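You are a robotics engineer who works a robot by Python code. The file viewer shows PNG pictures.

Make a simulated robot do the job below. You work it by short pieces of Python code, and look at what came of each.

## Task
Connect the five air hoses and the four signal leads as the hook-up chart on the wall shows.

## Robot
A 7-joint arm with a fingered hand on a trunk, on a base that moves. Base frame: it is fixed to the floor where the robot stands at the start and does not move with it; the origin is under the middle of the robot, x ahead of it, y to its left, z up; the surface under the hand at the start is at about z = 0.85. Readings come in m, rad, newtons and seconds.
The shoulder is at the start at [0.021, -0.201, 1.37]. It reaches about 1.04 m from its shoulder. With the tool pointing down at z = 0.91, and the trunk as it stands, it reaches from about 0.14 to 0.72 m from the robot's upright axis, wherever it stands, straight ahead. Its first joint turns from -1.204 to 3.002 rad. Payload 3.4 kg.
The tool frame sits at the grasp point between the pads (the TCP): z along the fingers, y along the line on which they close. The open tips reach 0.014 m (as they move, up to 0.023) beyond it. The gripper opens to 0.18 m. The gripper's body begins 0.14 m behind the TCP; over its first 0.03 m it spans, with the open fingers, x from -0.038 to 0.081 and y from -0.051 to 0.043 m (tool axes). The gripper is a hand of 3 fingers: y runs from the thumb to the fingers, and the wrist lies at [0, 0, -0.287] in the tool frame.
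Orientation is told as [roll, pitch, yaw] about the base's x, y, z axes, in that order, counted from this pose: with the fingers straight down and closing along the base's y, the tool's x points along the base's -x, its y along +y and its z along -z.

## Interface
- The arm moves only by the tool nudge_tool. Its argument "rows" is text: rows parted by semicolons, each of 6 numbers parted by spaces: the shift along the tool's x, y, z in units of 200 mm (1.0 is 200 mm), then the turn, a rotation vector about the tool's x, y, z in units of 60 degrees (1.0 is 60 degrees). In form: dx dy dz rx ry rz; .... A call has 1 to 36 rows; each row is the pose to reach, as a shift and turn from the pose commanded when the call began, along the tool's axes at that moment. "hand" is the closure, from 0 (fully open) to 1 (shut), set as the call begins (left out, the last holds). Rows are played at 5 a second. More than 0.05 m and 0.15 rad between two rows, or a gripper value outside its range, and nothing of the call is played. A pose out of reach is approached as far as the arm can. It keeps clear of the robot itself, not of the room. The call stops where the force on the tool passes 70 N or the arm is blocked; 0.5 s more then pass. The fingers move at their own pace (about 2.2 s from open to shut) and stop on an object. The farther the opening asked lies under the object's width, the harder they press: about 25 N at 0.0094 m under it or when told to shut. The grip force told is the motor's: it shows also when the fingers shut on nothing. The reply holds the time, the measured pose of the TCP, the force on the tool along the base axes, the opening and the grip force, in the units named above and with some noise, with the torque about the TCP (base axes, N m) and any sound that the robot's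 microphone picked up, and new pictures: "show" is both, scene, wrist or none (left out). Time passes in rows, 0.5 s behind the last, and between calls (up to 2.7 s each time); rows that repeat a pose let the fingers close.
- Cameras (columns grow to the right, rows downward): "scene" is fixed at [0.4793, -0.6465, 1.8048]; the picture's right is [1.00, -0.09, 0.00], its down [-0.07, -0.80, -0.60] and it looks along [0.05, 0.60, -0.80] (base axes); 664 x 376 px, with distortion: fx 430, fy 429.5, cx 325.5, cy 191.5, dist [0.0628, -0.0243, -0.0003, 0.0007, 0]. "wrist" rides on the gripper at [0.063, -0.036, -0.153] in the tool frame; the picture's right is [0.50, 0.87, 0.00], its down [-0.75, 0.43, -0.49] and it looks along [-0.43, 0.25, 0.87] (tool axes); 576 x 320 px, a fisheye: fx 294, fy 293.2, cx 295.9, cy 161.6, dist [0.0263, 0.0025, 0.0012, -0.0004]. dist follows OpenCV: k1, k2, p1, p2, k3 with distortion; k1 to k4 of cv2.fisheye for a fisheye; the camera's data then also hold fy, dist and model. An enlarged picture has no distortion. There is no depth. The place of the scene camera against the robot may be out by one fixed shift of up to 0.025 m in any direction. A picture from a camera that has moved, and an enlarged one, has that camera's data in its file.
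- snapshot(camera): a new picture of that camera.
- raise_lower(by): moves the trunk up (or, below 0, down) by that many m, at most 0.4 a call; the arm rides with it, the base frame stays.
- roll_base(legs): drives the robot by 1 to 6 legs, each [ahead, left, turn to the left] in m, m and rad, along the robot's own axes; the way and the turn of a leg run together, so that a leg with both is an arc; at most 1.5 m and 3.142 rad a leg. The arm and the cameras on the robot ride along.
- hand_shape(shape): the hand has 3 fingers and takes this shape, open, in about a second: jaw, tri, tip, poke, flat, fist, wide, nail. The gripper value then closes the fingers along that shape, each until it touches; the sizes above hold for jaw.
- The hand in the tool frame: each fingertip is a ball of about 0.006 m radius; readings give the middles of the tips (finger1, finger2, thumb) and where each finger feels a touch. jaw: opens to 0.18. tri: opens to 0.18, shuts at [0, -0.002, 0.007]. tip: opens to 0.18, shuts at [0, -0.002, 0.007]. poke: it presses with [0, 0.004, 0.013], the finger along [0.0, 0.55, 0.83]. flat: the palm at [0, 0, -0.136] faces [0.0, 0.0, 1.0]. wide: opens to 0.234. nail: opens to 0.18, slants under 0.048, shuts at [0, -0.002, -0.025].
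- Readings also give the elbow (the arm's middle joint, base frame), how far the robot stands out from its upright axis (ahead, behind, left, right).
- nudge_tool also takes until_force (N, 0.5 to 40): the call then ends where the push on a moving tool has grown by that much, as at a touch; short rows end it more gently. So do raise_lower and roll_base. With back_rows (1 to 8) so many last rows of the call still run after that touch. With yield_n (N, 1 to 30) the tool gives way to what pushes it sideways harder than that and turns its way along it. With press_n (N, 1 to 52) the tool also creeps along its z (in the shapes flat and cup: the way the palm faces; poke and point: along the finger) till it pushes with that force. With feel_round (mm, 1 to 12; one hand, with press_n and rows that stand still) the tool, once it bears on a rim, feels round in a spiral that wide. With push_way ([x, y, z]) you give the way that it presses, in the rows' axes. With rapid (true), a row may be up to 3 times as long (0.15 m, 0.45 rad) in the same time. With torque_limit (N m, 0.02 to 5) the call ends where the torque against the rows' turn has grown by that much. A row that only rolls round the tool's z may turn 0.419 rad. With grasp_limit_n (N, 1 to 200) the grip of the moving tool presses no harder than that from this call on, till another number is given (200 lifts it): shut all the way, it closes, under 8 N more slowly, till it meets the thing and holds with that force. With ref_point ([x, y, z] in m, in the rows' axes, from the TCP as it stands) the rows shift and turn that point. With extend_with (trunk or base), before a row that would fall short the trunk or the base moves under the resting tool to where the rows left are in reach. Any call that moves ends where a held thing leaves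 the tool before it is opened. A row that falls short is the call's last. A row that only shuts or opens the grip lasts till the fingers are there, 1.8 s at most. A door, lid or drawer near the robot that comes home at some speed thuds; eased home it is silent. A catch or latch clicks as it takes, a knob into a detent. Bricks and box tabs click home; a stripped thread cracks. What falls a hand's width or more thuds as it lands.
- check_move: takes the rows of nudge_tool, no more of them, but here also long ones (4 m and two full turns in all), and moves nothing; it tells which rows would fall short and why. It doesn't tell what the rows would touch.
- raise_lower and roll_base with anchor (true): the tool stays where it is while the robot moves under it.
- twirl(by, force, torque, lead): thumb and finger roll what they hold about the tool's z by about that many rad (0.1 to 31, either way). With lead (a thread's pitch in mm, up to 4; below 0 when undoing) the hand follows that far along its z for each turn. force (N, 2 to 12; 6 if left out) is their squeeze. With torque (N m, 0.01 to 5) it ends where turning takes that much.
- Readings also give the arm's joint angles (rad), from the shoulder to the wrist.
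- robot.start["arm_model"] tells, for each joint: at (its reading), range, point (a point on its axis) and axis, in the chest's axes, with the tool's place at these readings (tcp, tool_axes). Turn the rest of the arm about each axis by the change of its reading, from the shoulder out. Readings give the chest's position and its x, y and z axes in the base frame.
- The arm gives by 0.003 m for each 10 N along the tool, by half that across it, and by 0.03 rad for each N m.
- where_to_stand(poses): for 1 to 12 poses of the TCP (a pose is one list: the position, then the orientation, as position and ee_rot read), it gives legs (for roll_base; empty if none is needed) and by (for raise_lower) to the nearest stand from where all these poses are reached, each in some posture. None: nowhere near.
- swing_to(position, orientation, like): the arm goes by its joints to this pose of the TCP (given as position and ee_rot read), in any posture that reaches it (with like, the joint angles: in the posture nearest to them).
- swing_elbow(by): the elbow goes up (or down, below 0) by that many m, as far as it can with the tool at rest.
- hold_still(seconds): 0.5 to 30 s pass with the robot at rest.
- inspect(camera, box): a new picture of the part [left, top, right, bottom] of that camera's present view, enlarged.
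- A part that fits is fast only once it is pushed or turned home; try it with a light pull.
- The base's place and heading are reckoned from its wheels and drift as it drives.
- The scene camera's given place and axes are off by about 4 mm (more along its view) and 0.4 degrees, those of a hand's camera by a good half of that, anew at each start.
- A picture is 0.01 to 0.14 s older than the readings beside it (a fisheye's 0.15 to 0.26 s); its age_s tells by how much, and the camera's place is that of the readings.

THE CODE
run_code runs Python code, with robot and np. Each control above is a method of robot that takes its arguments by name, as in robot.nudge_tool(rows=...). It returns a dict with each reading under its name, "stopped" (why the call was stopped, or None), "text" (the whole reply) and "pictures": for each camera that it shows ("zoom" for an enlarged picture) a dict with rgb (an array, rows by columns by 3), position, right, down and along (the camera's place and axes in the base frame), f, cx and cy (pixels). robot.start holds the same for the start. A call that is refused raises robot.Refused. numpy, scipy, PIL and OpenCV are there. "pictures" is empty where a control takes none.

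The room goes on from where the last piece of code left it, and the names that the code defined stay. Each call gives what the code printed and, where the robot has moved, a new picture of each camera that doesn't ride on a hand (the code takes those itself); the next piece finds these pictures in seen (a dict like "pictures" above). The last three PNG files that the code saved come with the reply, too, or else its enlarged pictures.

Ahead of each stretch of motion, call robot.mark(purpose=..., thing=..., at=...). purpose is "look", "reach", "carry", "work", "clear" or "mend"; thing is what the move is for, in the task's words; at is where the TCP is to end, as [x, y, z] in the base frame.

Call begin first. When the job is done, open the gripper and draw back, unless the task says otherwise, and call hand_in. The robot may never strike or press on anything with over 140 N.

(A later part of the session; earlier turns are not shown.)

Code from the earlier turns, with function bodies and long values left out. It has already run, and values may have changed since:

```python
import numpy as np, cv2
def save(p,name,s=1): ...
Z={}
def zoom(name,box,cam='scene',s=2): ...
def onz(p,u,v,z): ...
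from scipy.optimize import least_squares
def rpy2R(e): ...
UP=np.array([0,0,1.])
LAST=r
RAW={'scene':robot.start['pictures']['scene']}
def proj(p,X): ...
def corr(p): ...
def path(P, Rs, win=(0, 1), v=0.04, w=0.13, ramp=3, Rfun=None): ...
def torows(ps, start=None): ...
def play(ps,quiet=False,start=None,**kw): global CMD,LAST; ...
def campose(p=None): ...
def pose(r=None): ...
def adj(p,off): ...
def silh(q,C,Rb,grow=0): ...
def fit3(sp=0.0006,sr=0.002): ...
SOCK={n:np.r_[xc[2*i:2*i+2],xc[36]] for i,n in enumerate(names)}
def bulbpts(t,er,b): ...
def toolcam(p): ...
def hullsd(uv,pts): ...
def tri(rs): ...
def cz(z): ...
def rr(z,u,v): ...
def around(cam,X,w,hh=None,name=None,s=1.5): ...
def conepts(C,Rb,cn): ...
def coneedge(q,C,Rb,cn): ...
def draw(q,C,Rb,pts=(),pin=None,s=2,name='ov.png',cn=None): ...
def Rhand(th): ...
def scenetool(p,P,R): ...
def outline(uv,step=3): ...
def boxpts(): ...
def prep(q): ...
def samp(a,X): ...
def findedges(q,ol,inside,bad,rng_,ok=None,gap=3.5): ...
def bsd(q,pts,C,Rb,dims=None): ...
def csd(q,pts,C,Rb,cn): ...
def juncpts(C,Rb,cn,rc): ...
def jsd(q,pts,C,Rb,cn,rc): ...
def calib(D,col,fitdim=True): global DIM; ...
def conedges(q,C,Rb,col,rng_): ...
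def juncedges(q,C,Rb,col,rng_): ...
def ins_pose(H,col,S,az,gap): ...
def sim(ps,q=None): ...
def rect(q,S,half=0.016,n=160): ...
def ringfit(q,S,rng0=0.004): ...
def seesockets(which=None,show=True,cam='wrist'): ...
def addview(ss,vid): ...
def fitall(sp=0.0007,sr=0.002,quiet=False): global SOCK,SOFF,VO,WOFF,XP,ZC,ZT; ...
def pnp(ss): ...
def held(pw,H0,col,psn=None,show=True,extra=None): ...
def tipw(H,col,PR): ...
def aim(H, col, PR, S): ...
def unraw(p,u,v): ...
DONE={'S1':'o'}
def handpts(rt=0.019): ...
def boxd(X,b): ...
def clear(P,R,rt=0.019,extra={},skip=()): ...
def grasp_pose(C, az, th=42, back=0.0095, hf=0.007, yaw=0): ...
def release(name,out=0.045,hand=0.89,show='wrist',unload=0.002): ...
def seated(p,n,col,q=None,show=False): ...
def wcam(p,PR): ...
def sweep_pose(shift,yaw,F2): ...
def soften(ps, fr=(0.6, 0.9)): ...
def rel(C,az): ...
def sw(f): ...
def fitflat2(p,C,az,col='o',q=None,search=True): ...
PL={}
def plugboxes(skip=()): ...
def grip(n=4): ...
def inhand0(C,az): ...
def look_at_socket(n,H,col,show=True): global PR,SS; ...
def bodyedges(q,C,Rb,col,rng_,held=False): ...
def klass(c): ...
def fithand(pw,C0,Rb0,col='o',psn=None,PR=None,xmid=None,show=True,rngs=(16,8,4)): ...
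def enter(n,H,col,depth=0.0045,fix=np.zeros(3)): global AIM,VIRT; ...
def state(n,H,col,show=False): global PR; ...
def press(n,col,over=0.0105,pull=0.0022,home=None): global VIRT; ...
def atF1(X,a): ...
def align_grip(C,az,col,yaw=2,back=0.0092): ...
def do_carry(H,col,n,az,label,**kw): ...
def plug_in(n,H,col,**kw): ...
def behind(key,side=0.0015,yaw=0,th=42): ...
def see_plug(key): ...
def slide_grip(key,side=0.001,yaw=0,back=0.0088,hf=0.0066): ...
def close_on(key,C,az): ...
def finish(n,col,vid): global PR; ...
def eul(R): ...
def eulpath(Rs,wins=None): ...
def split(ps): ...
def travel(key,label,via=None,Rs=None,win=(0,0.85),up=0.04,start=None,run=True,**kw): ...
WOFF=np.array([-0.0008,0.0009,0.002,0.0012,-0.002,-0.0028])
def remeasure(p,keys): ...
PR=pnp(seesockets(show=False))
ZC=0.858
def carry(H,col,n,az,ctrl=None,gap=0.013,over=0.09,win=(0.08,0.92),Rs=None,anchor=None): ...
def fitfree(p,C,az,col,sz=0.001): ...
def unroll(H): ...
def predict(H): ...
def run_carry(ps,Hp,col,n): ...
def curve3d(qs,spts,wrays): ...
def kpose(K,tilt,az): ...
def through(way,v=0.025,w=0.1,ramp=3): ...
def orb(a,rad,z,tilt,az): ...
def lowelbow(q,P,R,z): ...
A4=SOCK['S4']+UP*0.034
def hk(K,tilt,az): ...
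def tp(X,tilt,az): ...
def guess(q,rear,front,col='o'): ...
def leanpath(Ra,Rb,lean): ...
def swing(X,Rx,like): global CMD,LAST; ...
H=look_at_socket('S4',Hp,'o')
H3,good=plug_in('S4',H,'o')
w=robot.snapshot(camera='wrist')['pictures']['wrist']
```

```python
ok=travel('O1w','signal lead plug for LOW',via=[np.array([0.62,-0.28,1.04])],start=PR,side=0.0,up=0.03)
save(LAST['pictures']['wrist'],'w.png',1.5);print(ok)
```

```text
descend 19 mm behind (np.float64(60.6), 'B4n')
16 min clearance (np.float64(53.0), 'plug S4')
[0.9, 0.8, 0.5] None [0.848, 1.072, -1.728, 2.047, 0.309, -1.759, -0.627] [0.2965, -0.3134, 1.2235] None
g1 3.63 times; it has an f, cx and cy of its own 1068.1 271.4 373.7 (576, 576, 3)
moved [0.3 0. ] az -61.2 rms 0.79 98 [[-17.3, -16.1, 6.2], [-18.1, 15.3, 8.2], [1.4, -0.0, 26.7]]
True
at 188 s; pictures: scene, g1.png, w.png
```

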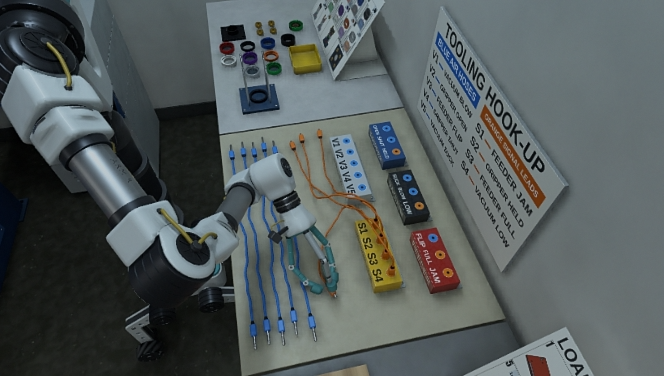

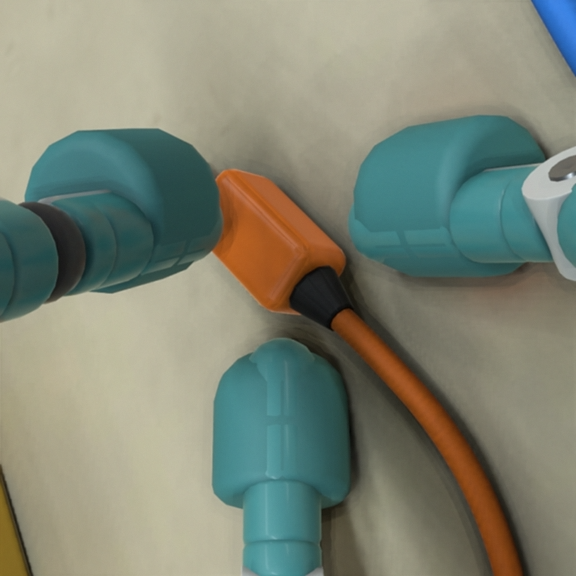

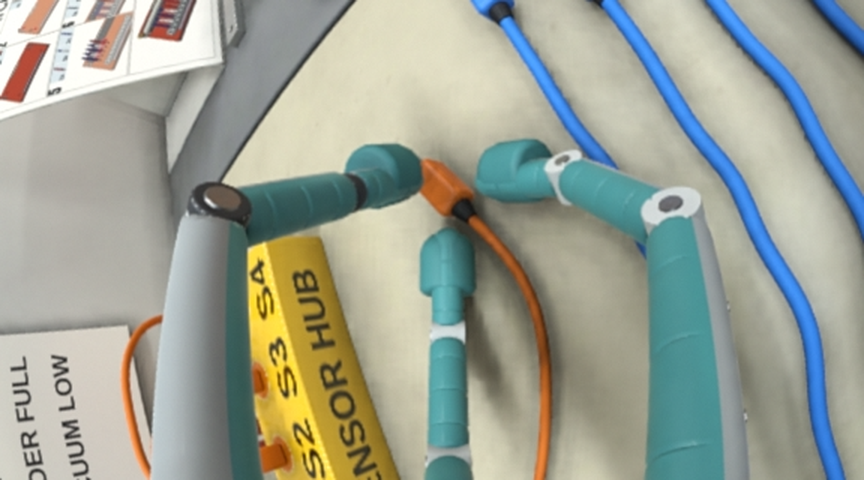

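```python
H=slide_grip('O1w',side=0.0,back=0.0088,hf=0.006)
```

```text
g1 4.27 times; it has an f, cx and cy of its own 1255.4 269.0 340.8 (576, 576, 3)
flank [[-8.6, -15.3, 6.4], [-9.2, 16.6, 7.5], [10.2, 1.1, 25.9]] az -61.0 1.02 152 [[0.0141, 0.0118, 0.0155], None, None]
grip 15.7 0.0092 [-0.2, -1.4, 1.4] [[0.0069, 0.0048, 0.0072], [-0.0064, 0.0033, 0.0064], [-0.0002, -0.0018, 0.0091]]
g2 6.26 times; it has an f, cx and cy of its own 1841.8 261.5 395.6 (576, 576, 3)
C [ 1.7  2.6 11.1] th 40.5 yaw 0.4 roll 0.5 tip [  1.9 -11.7  27.8] rms 0.36 31 56 26 0
depth votes [2.4 3.3 2.1] -> 2.5 C [ 0.9  3.3 13.3] tips [[-5.5, -10.9, 3.0], [-5.6, 11.5, 4.0], [-3.1, 1.3, 10.6]]
at 191 s; pictures: scene, g1.png, g2.png
```

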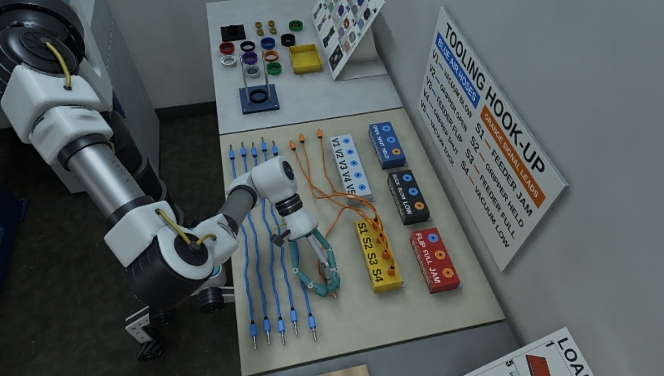

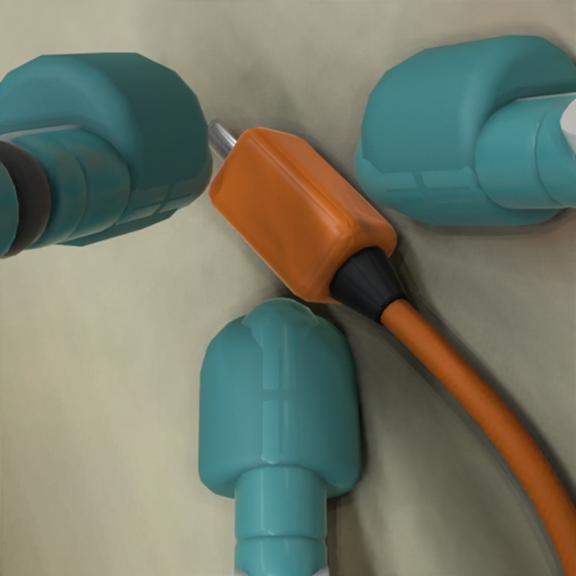

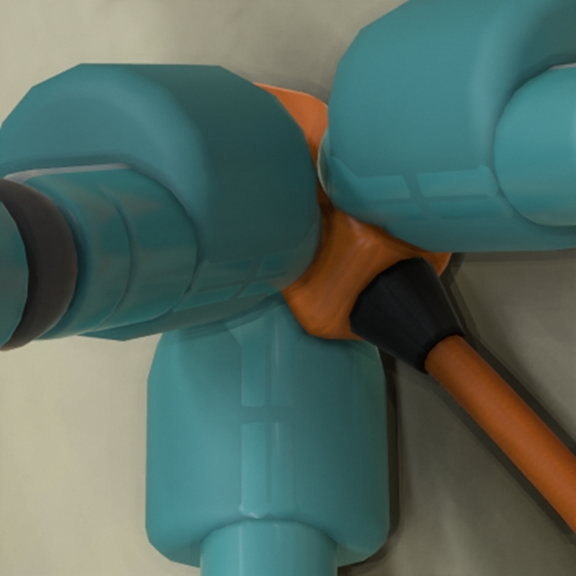

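```python
Hp=predict(H);P,R=pose()
ps=carry(Hp,'o','LOW',45,ctrl=[P+UP*0.14,np.array([0.53,-0.06,1.14]),np.array([0.66,0.04,1.12])],over=0.13,win=(0.06,0.85),anchor=A4)
print(np.c_[sim(ps),[x[0] for x in ps]][::2].round(2));t=robot.check_move(rows=torows(ps)[0])['text'];print(t)
```

```text
24 min clearance (np.float64(23.6), 'Vac') end (np.float64(23.6), 'Vac')
cable span [np.float64(0.15), np.float64(0.15), np.float64(0.17), np.float64(0.19), np.float64(0.21), np.float64(0.22), np.float64(0.23), np.float64(0.24), np.float64(0.24), np.float64(0.22), np.float64(0.2), np.float64(0.2)]
[[ 0.86  1.1  -1.72  2.05  0.31 -1.73 -0.65  0.    0.29 -0.32  1.23  0.55 -0.21  0.88]
 [ 0.93  1.14 -1.65  2.18  0.41 -1.85 -0.69  0.    0.29 -0.32  1.25  0.55 -0.2   0.94]
 [ 1.05  1.1  -1.47  2.24  0.75 -1.98 -0.67  0.    0.32 -0.31  1.27  0.55 -0.16  1.01]
 [ 1.17  1.06 -1.34  2.17  1.08 -1.99 -0.57  0.    0.34 -0.3   1.29  0.57 -0.12  1.05]
 [ 1.21  1.03 -1.22  2.06  1.28 -1.95 -0.49  0.    0.35 -0.29  1.3   0.58 -0.09  1.07]
 [ 1.22  1.03 -1.13  1.96  1.4  -1.86 -0.4   0.    0.35 -0.29  1.3   0.61 -0.07  1.08]
 [ 1.19  1.04 -1.06  1.9   1.46 -1.72 -0.31  0.    0.34 -0.3   1.3   0.63 -0.05  1.09]
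 [ 1.13  1.08 -1.    1.87  1.47 -1.53 -0.22  0.    0.33 -0.31  1.29  0.66 -0.03  1.09]
 [ 1.03  1.11 -0.96  1.86  1.42 -1.29 -0.12  0.    0.32 -0.32  1.28  0.7  -0.02  1.07]
 [ 0.91  1.09 -0.96  1.78  1.31 -1.01 -0.05  0.    0.31 -0.31  1.26  0.75 -0.02  1.04]
 [ 0.88  0.98 -0.99  1.56  1.31 -0.91 -0.18  0.    0.33 -0.29  1.23  0.79 -0.03  0.97]
 [ 0.85  0.95 -1.    1.49  1.31 -0.86 -0.23  0.    0.33 -0.28  1.22  0.8  -0.03  0.94]]
every row is in reach
fingertips at the last pose, as now bent (base frame): [[0.792, -0.018, 0.93], [0.807, -0.034, 0.93], [0.794, -0.032, 0.928]]
at 191 s; pictures: scene
```

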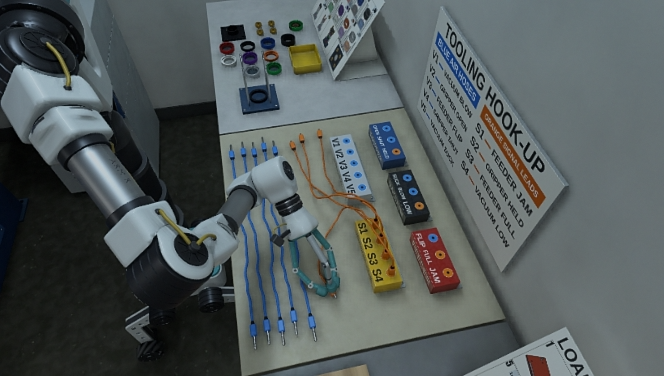

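```python
H=run_carry(ps,Hp,'o','LOW')
z=zoom('z1',[320,150,450,290],'scene',2)
```

```text
time: 196.7 | position: [0.7945, -0.0324, 0.9329] | ee_rot: [0.644, 0.006, -0.782] | force: [-0.7, 0.3, 0.6] | torque: [0.0, 0.04, 0.02] | width: 0.006 | gripper_force: 16.4 | fingertips: [[0.0105, 0.006, 0.0061], [-0.0106, 0.0059, 0.0075], [-0.0003, -0.0013, 0.005]] | touch: [[0.0084, 0.0061, 0.007], [-0.0061, 0.0058, 0.007], [-0.0009, 0.002, 0.0085]] | joint angles: [0.97, 0.991, -1.203, 1.513, 1.367, -0.771, -0.178] | joints allow a turn about the tool's z of: [3.316, -2.793]
  n 24 err [-0.4274 -0.1313 -1.2095] [0.6249 0.305  0.1673] stopped None
g2 6.26 times; it has an f, cx and cy of its own 1841.8 261.5 395.6 (576, 576, 3)
pnp [-0.1  1.5 -0.9 -0.7  2.2  0.4] rms 2.22 ['SUCK', 'BLOW', 'LOW', 'S2', 'FULL', 'JAM'] dP [ 0.3 -0.7  1.7]
C [ 1.7  4.7 12.1] th 36.8 yaw -0.4 roll -1.5 tip [ 1.5 -8.5 29.8] rms 0.37 26 88 3 0
depth votes [2.4 4.7 1.5] -> 2.6 C [ 0.8  5.5 14.5] tips [[-7.1, -9.8, 4.4], [-5.8, 11.3, 4.2], [-3.5, 0.8, 11.1]]
tip-LOW [ 0.6 -0.1 12.7] dir [ 0.005  0.001 -1.   ]
z1 2.69 times; it has an f, cx and cy of its own 1158.4 172.6 111.7 (377, 664, 3)
at 197 s; pictures: scene, ov.png, h2.png, z1.png
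```

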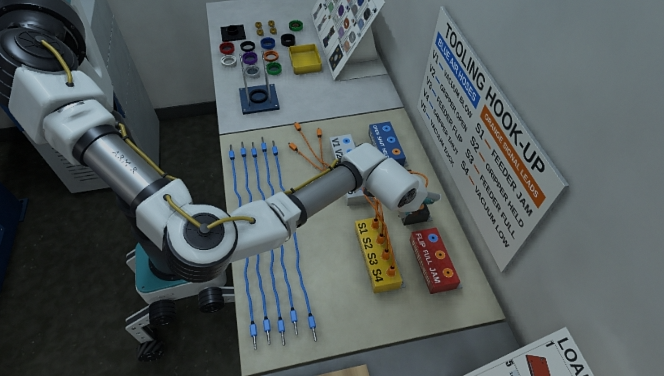

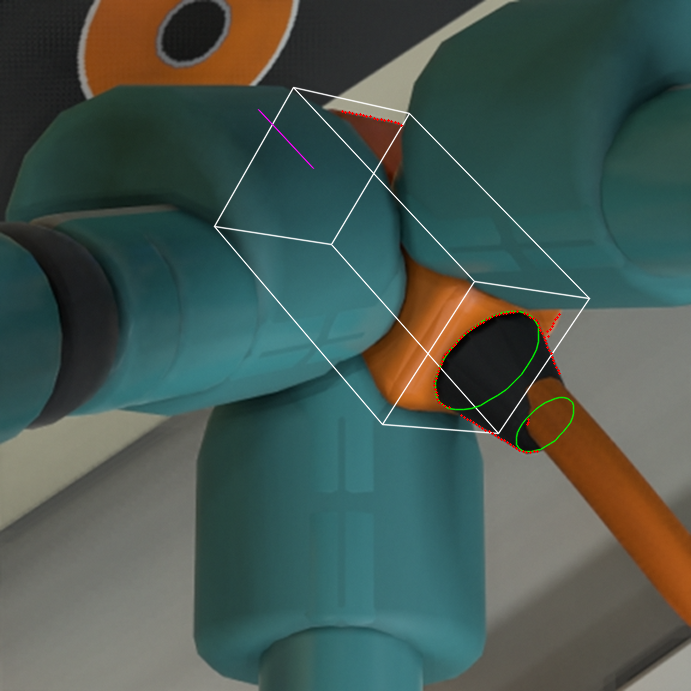

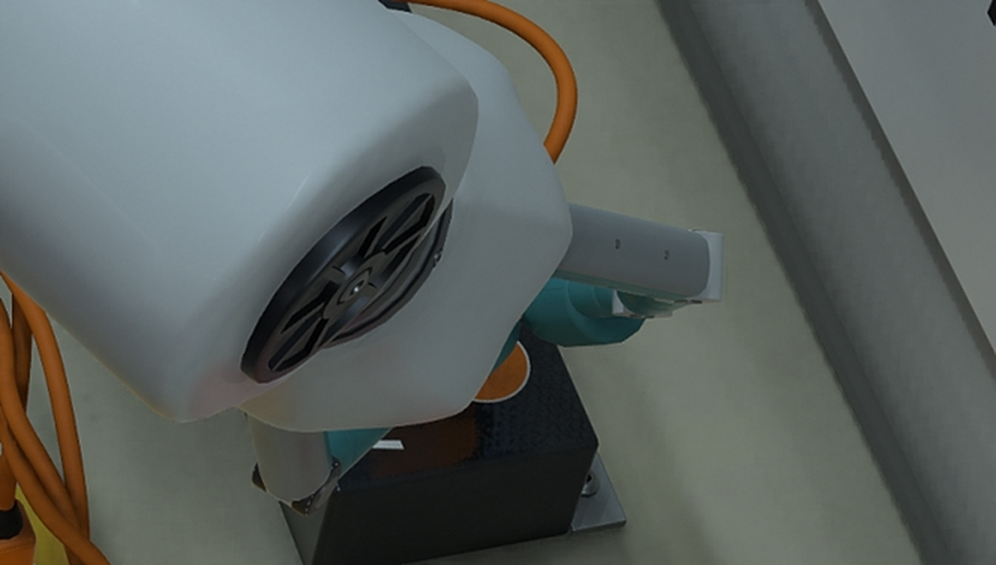

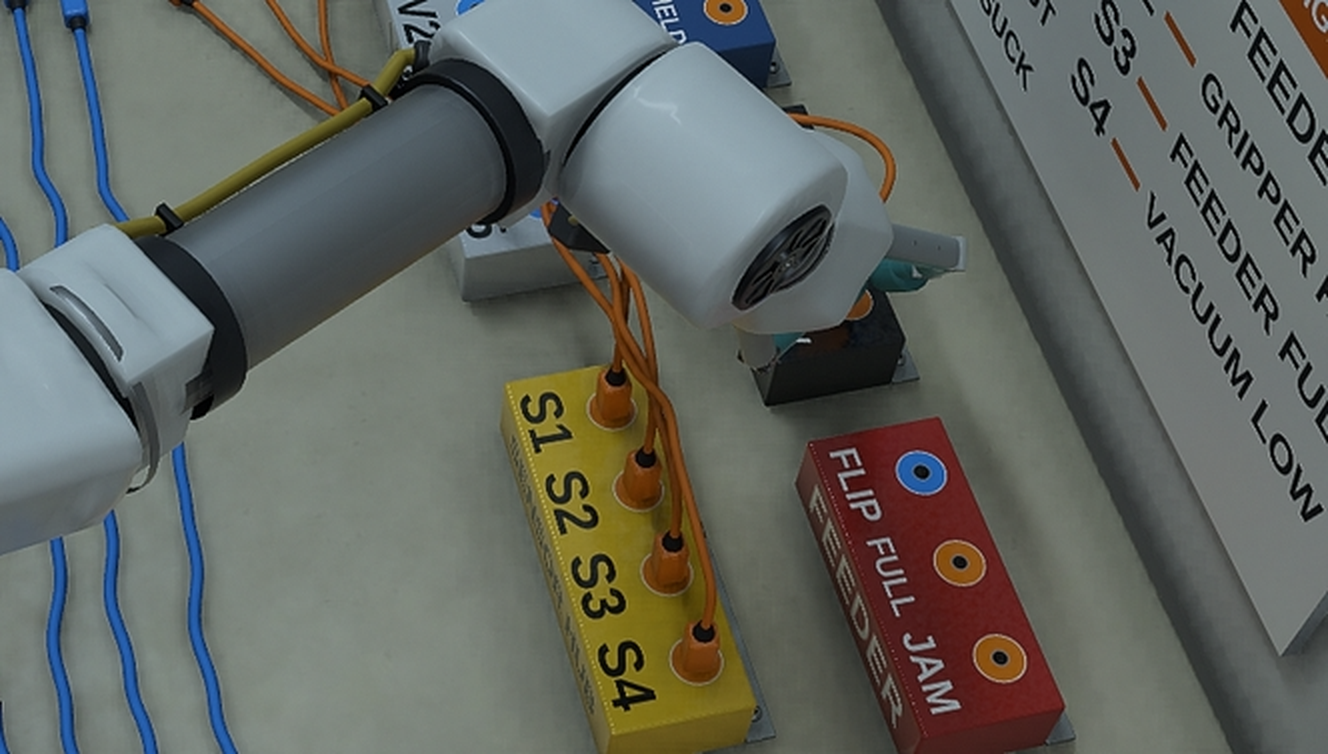

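```python
def pnp(ss):
    if not ss: return pose()
    ss=dict(ss);p0=next(iter(ss.values()))[0]
    while True:
        def res(x):
            out=[x[:3]/0.0008,x[3:]/0.002]
            for n,(p,uv,f) in ss.items(): out.append((proj(adj(p,WOFF+x),SOCK[n])[0]-uv)/p['f']/(4e-4 if f[2]>=40 else 1e-3))
            return np.concatenate(out)
        s=least_squares(res,np.zeros(6),x_scale=0.001,loss='soft_l1');e=np.linalg.norm(s.fun[6:].reshape(-1,2),axis=1)
        if e.max()<3 or len(ss)<3: break
        k=list(ss)[e.argmax()];print('drop',k,e.max().round(1));ss.pop(k)
    P,R=campose(adj(p0,s.x));print('pnp',(s.x*1000).round(1),'rms %.2f'%np.std(s.fun[6:]),list(ss),'dP',((P-pose()[0])*1000).round(1));return P,R
H=look_at_socket('LOW',H,'o',show=False)
save(robot.snapshot(camera='wrist')['pictures']['wrist'],'w.png',2)
```

```text
g2 6.26 times; it has an f, cx and cy of its own 1841.8 261.5 395.6 (576, 576, 3)
drop S2 7.3
pnp [ 0.1  1.6 -0.7 -0.1  1.3  0.4] rms 0.57 ['SUCK', 'BLOW', 'LOW', 'FULL', 'JAM'] dP [ 0.4 -0.7  1.7]
C [ 1.7  4.7 12.1] th 36.8 yaw -0.4 roll -2.1 tip [ 1.5 -8.5 29.7] rms 0.34 26 88 3 0
depth votes [2.4 4.6 1.5] -> 2.7 C [ 0.8  5.5 14.5] tips [[-7.1, -9.8, 4.2], [-5.7, 11.3, 4.2], [-3.5, 0.7, 11.1]]
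tip-LOW [ 0.7 -0.1 12.7] dir [ 0.004  0.001 -1.   ]
at 197 s; pictures: g2.png, w.png
```

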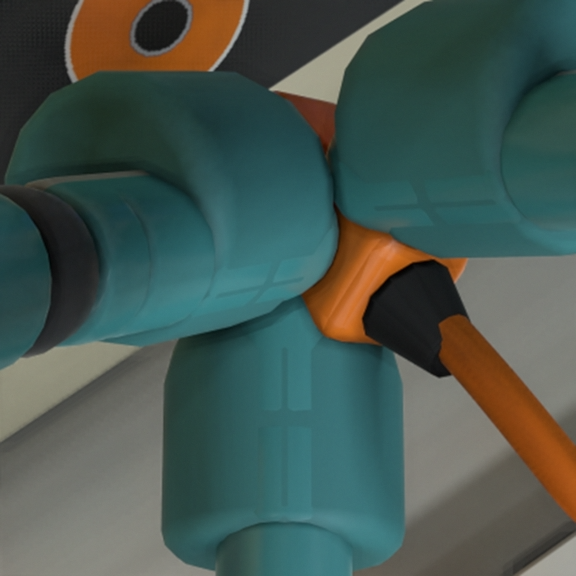

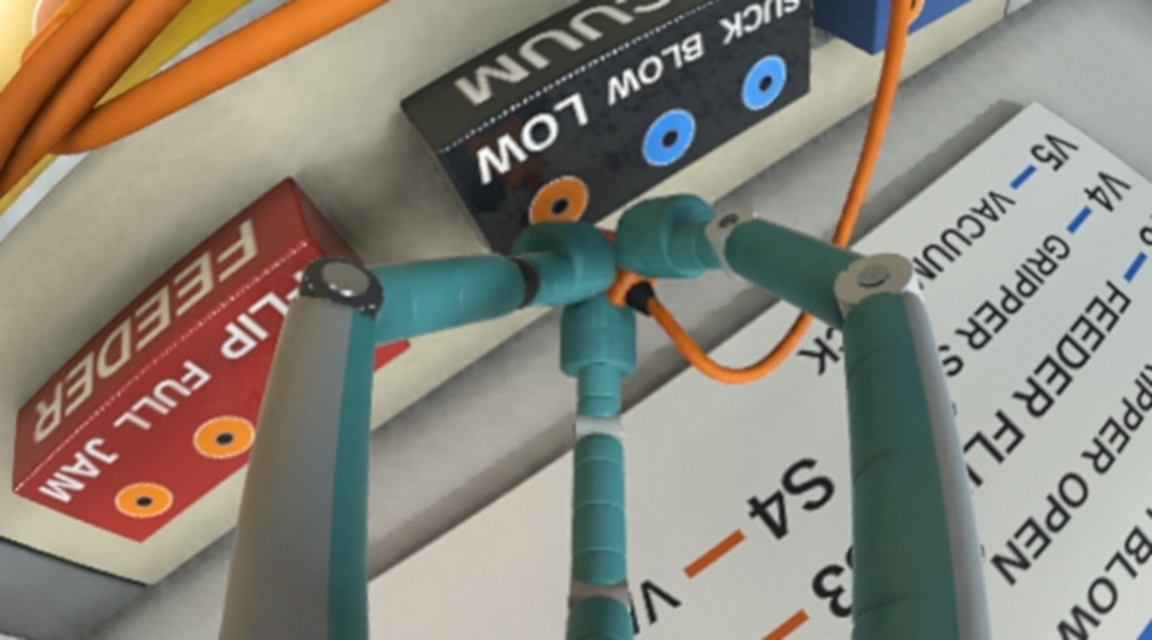

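```python
H3,good=plug_in('LOW',H,'o');print(good)
if good: finish('LOW','o','v12');save(LAST['pictures']['wrist'],'w.png',2)
```

```text
enter: force [-0.2, -0.5, 3.7] was [-0.7  0.3  0.6] heard None stopped None
g2 6.26 times; it has an f, cx and cy of its own 1841.8 261.5 395.6 (576, 576, 3)
drop S2 6.5
pnp [-0.7 -0.2 -2.   0.6 -0.5 -0.5] rms 0.49 ['SUCK', 'BLOW', 'LOW', 'FULL', 'JAM'] dP [-1.9 -0.9  0.5]
C [ 1.3  5.6 12.8] th 34.0 yaw -0.9 roll -2.4 tip [ 1.  -6.7 31. ] rms 0.38 14 97 25 0
depth votes [2.4 3.6 0.3] -> 1.8 C [ 0.7  6.1 14.4] tips [[-7.0, -9.9, 4.3], [-5.4, 11.2, 4.5], [-3.6, 0.6, 11.4]]
tip-LOW [ 1.4  0.7 -1.8] dir [ 0.044  0.021 -0.999]
press+pull: force [2.4, -1.1, -1.1] None heard snap stopped None grip 15.9
g2 6.26 times; it has an f, cx and cy of its own 1841.8 261.5 395.6 (576, 576, 3)
drop BLOW 3.0
pnp [-0.8 -0.9 -0.1 -0.3  1.  -0.3] rms 0.83 ['HELD', 'SUCK', 'S2', 'FULL', 'JAM'] dP [-0.7 -0.2 -0.8]
C [ 0.9  6.1 12.5] th 35.7 yaw -1.6 roll -2.3 tip [ 0.3 -6.7 30.4] rms 0.46 9 94 23 0
depth votes [ 2.4  3.7 -0.2] -> 1.5 C [ 0.4  6.6 13.9] tips [[-6.6, -9.4, 5.4], [-4.4, 10.9, 4.7], [-2.6, 0.3, 11.6]]
tip-LOW [ 1.8  0.3 -9.4] dir [ 0.031 -0.01  -0.999]
False
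at 200 s; pictures: scene, g2.png
```

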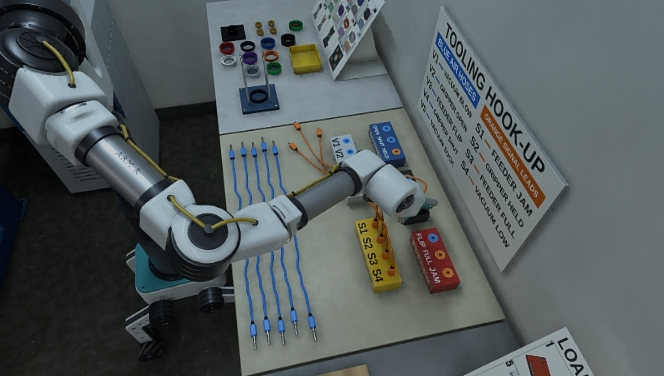

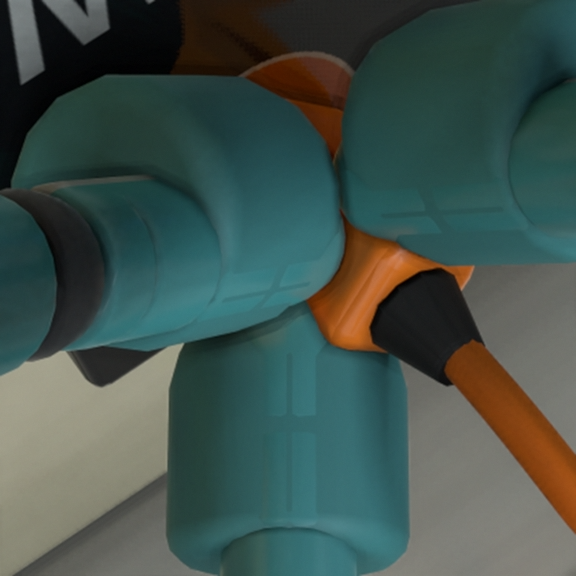

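```python
DONE['LOW']='o';finish('LOW','o','v12');save(LAST['pictures']['wrist'],'w.png',2)
z=zoom('z1',[260,110,380,200],'scene',2)
```

```text
time: 201.7 | position: [0.7761, -0.0516, 0.9757] | ee_rot: [0.636, 0.001, -0.784] | force: [0.0, 0.5, -1.0] | torque: [0.02, 0.01, 0.0] | width: 0.0212 | gripper_force: 0.1 | fingertips: [[0.0131, 0.0074, 0.0065], [-0.0138, 0.0079, 0.0068], [0.0006, -0.0158, 0.0071]] | joint angles: [0.977, 1.086, -1.155, 1.637, 1.374, -0.836, -0.14] | joints allow a turn about the tool's z of: [3.142, -2.793]
  n 7 err [-0.4861  1.6547  1.3031] [ 0.1323 -0.0444  0.0896] stopped None
pnp [-1.  -2.   0.2 -4.  -0.5 -2.2] rms 1.03 ['SUCK', 'BLOW', 'LOW', 'S3', 'JAM'] dP [-0.7 -0.2 -1.6]
LOW gap under plug mm -0.1 xy [-0.   0.3] edge pts 151
z1 4.19 times; it has an f, cx and cy of its own 1802.7 354.9 341.1 (377, 664, 3)
at 202 s; pictures: scene, g2.png, w.png, z1.png
```

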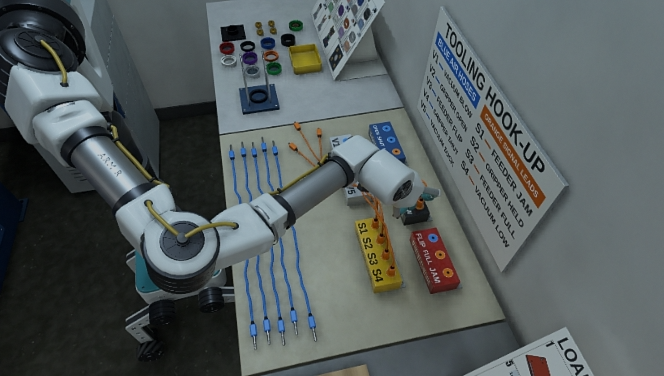

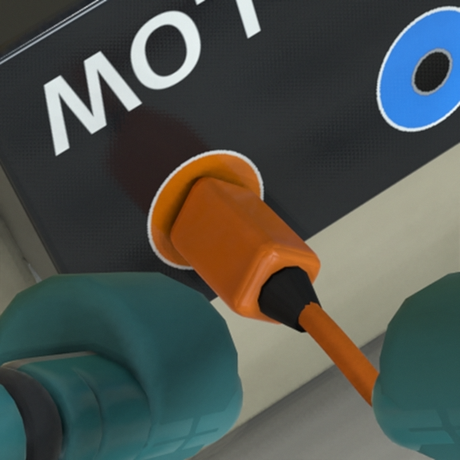

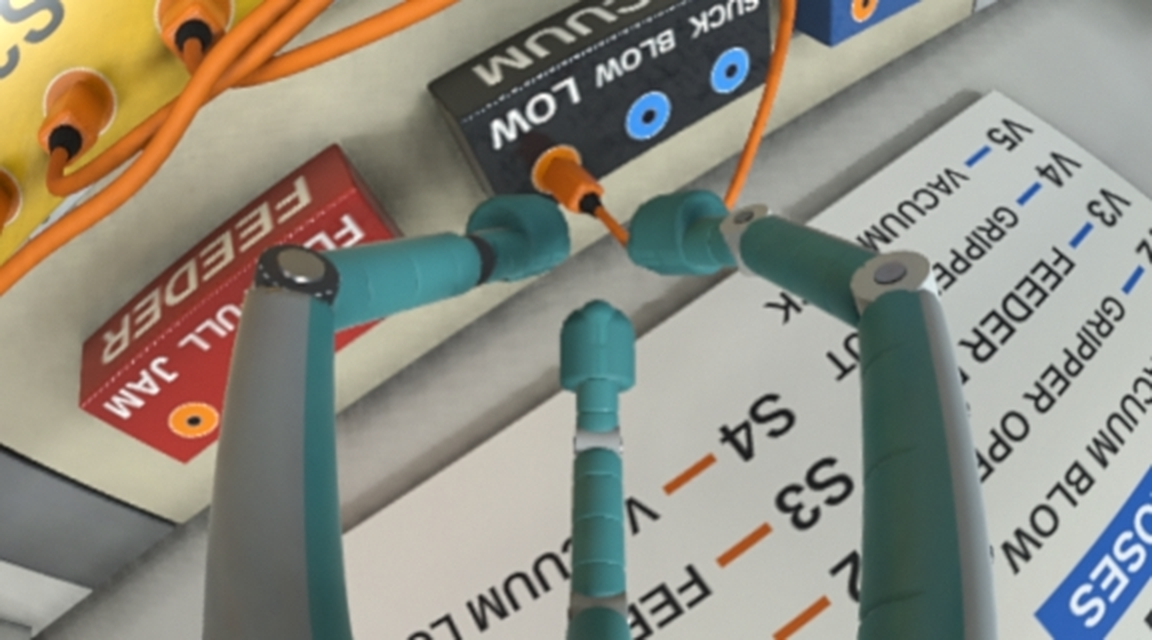

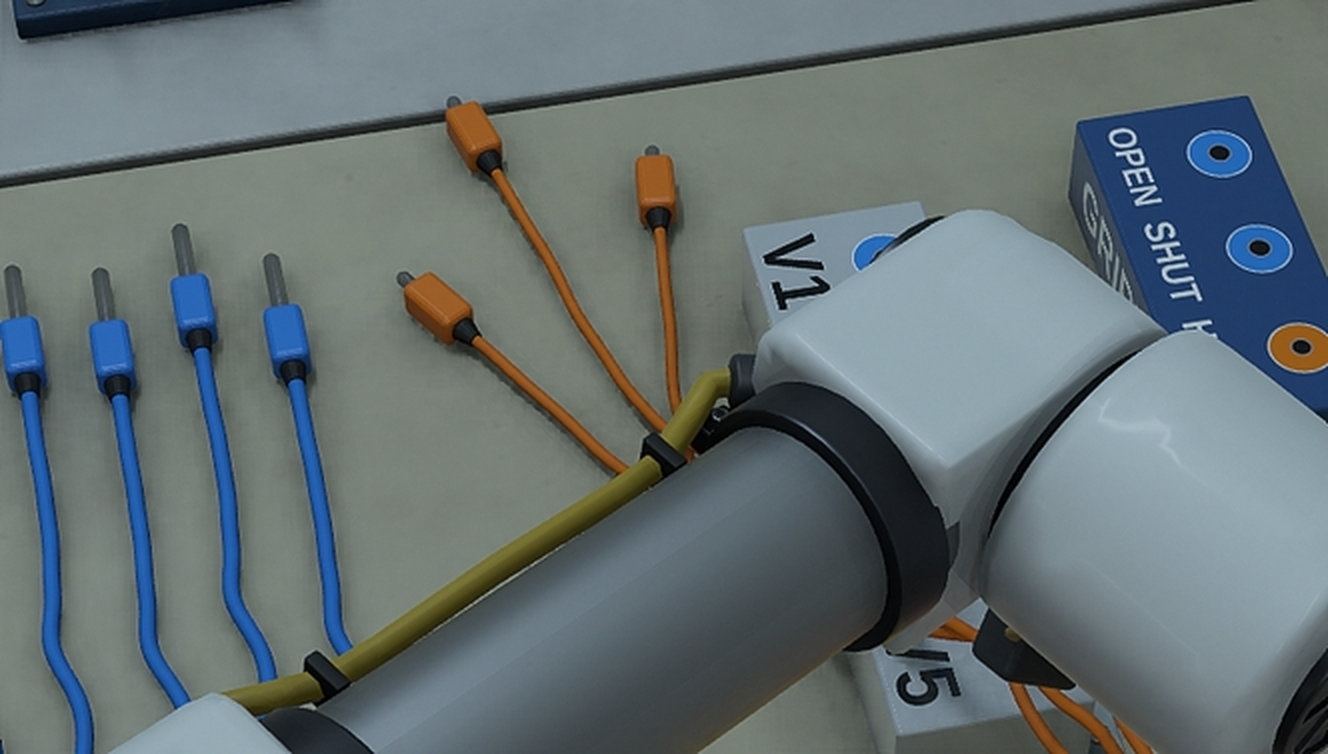

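```python
q=corr(Z['z1'])
for k,(a_,b_) in dict(O2f=((438,307),(405,280)),O3f=((474,133),(454,103)),O4f=((656,186),(653,152))).items():
    c,a=guess(q,a_,b_);PL[k]=(c,a,'o')
around('scene',[0.52,0.275,ZC],80,name='h1',s=1.5);remeasure(Z['h1'],['O2f','O3f','O4f'])
G,RG=behind('O3f',side=0);p0,Ra=PR
ps=path([p0,p0+[-0.01,-0.01,0.12],np.array([0.68,0.08,1.2]),G+[0.02,-0.04,0.2],G+[0,0,0.07],G],None,win=(0.05,0.85),v=0.045,w=0.14,ramp=3,Rfun=eulpath([Ra,RG]))
print(np.c_[sim(ps),[x[0] for x in ps]][::2].round(2));print(robot.check_move(rows=torows(ps,PR)[0])['text'])
```

```text
O2f [0.4862 0.2474] 127.1 0.41 57 moved [ 0.3 -0.8]
O3f [0.5038 0.3325] 109.7 0.78 51 moved [-0.2 -2.2]
O4f [0.569  0.2985] 88.9 0.33 57 moved [-0.2 -2.3]
descend 49 mm behind (np.float64(-6.7), 'O2f')
[[ 0.99  1.1  -1.14  1.64  1.4  -0.85 -0.15  0.    0.32 -0.31  1.27  0.77 -0.05  0.99]
 [ 1.07  1.13 -1.13  1.81  1.3  -1.02  0.11  0.    0.32 -0.32  1.29  0.75 -0.03  1.05]
 [ 1.19  1.03 -1.16  1.91  1.2  -1.34  0.53  0.    0.35 -0.29  1.29  0.72  0.01  1.09]
 [ 1.28  0.89 -1.19  1.89  1.24 -1.59  0.83  0.    0.39 -0.25  1.3   0.7   0.04  1.1 ]
 [ 1.33  0.75 -1.19  1.8   1.34 -1.76  1.09  0.    0.42 -0.21  1.3   0.67  0.08  1.1 ]
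 [ 1.34  0.65 -1.18  1.7   1.46 -1.85  1.33  0.    0.44 -0.17  1.3   0.65  0.11  1.1 ]
 [ 1.31  0.59 -1.15  1.61  1.58 -1.86  1.55  0.    0.44 -0.15  1.29  0.63  0.14  1.09]
 [ 1.25  0.58 -1.1   1.58  1.67 -1.8   1.75  0.    0.44 -0.15  1.27  0.6   0.17  1.07]
 [ 1.15  0.62 -1.05  1.62  1.74 -1.67  1.93  0.    0.43 -0.16  1.24  0.58  0.2   1.05]
 [ 1.    0.67 -1.01  1.7   1.75 -1.45  2.08  0.    0.4  -0.19  1.21  0.56  0.23  1.01]
 [ 0.8   0.7  -1.    1.78  1.68 -1.17  2.17  0.    0.36 -0.2   1.16  0.53  0.27  0.95]
 [ 0.73  0.64 -1.05  1.7   1.62 -1.09  2.1   0.    0.35 -0.18  1.13  0.52  0.29  0.88]]
every row is in reach
fingertips at the last pose, as now bent (base frame): [[0.533, 0.291, 0.86], [0.506, 0.282, 0.86], [0.514, 0.302, 0.878]]
at 202 s; pictures: scene, h1.png
```

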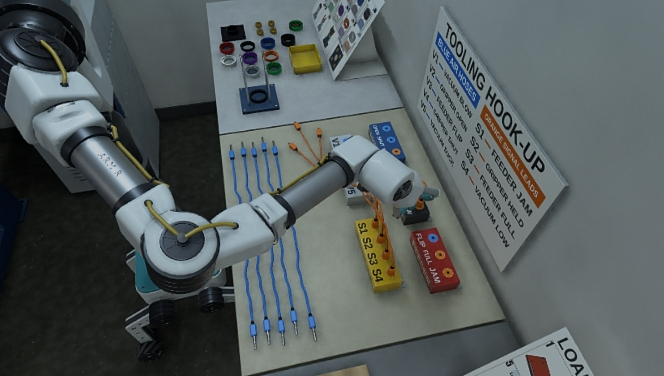

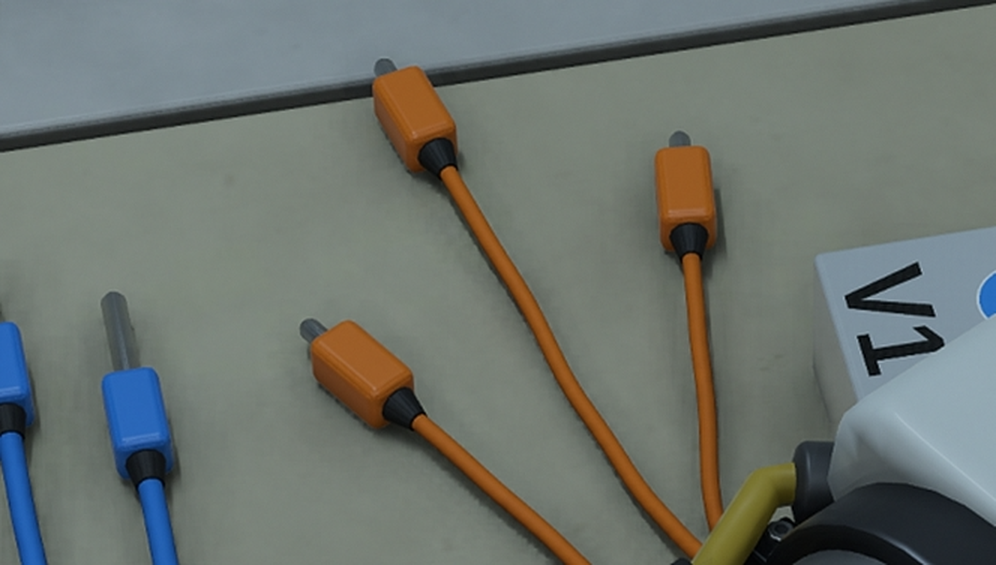

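```python
Xm=np.array([0.645,0.115,1.10]);Rm=rpy2R(np.radians([-4,0,-105]))
ps=path([p0,p0+[-0.012,-0.012,0.11],np.array([0.71,0.03,1.13]),Xm],None,win=(0.05,1),v=0.045,w=0.14,ramp=3,Rfun=eulpath([Ra,Rm]))
robot.mark(purpose='reach',thing='far plug of the signal lead from S1',at=G.round(4).tolist())
r=play(ps,start=PR,hand=0.865,show='wrist');save(r['pictures']['wrist'],'w.png',2)
z=zoom('z1',[300,130,450,290],'scene',2)
```

```text
time: 204.9 | position: [0.6441, 0.1144, 1.101] | ee_rot: [-0.069, 0.008, -1.834] | force: [0.6, 0.1, 0.1] | torque: [0.0, 0.04, 0.02] | width: 0.0237 | gripper_force: 0.0 | fingertips: [[0.0166, 0.009, 0.0089], [-0.0165, 0.0092, 0.0078], [0.0001, -0.0188, 0.0067]] | joint angles: [1.393, 0.658, -1.241, 1.71, 1.524, -1.806, 1.468] | joints allow a turn about the tool's z of: [1.571, -4.363]
  n 13 err [-0.3074  0.4305  0.8829] [ 0.5254 -0.1261 -0.0927] stopped None
z1 2.36 times; it has an f, cx and cy of its own 1013.9 216.1 144.8 (377, 664, 3)
at 205 s; pictures: scene, w.png, z1.png
```

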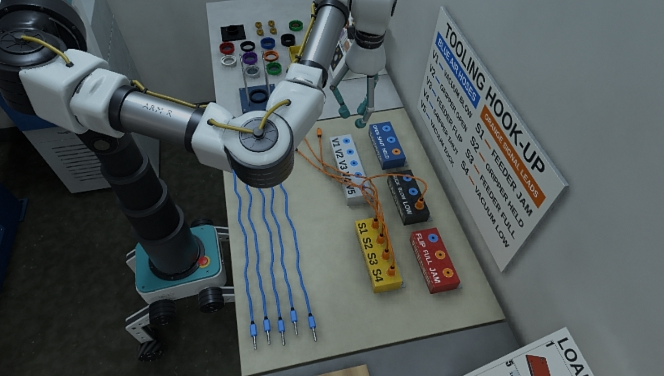

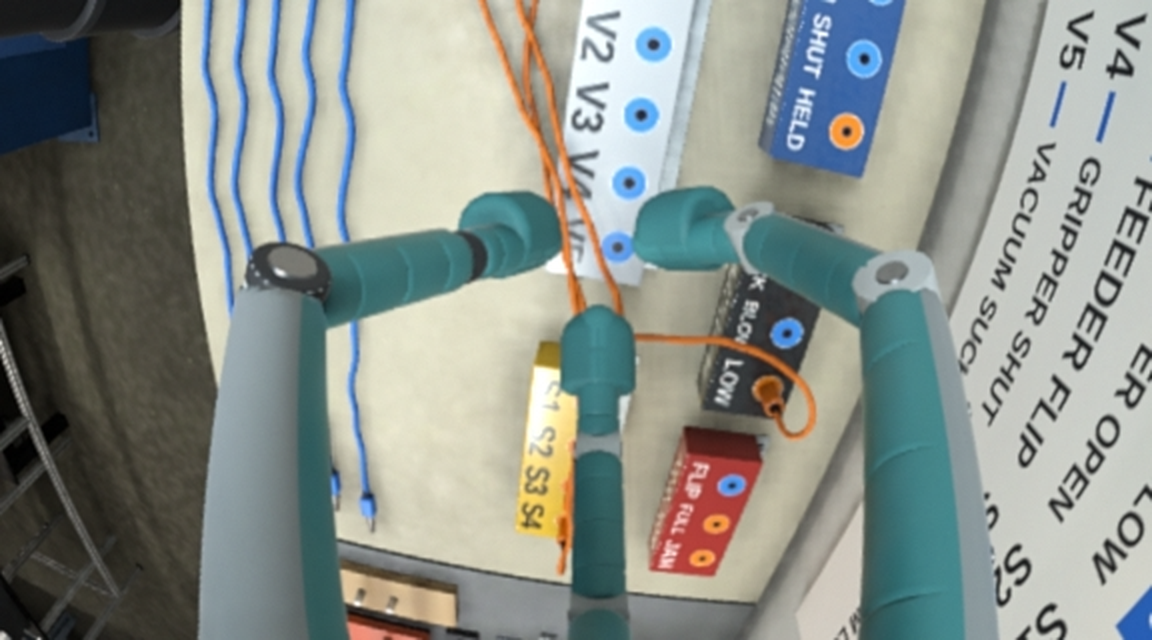

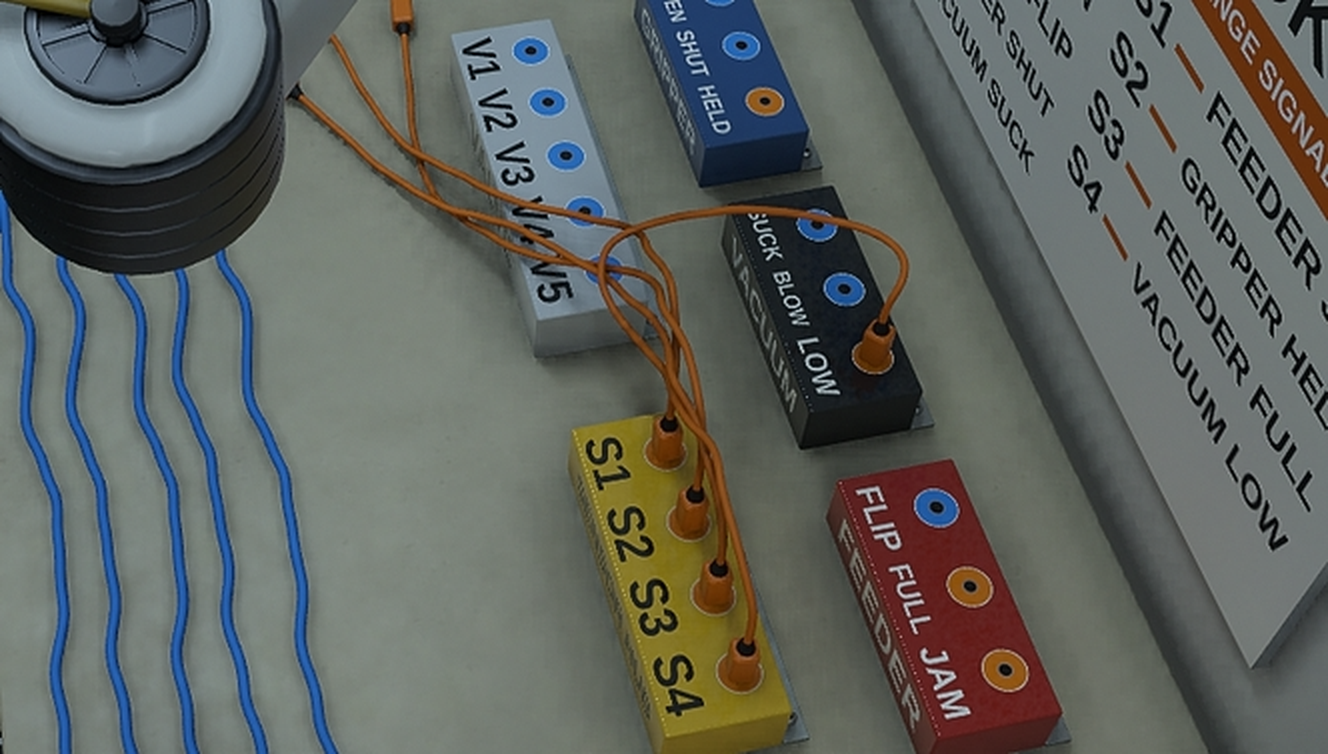

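```python
z=zoom('z1',[345,168,405,240],'scene',2)
z=zoom('z2',[300,135,385,195],'scene',2)
z=zoom('z3',[215,0,345,150],'wrist',1.5)
```

```text
z1 5.23 times; it has an f, cx and cy of its own 2249.4 73.6 122.8 (377, 664, 3)
z2 6.28 times; it has an f, cx and cy of its own 2700.5 225.4 354.8 (377, 664, 3)
z3 3.35 times; it has an f, cx and cy of its own 984.2 349.6 614.9 (576, 576, 3)
at 205 s; pictures: z1.png, z2.png, z3.png
```

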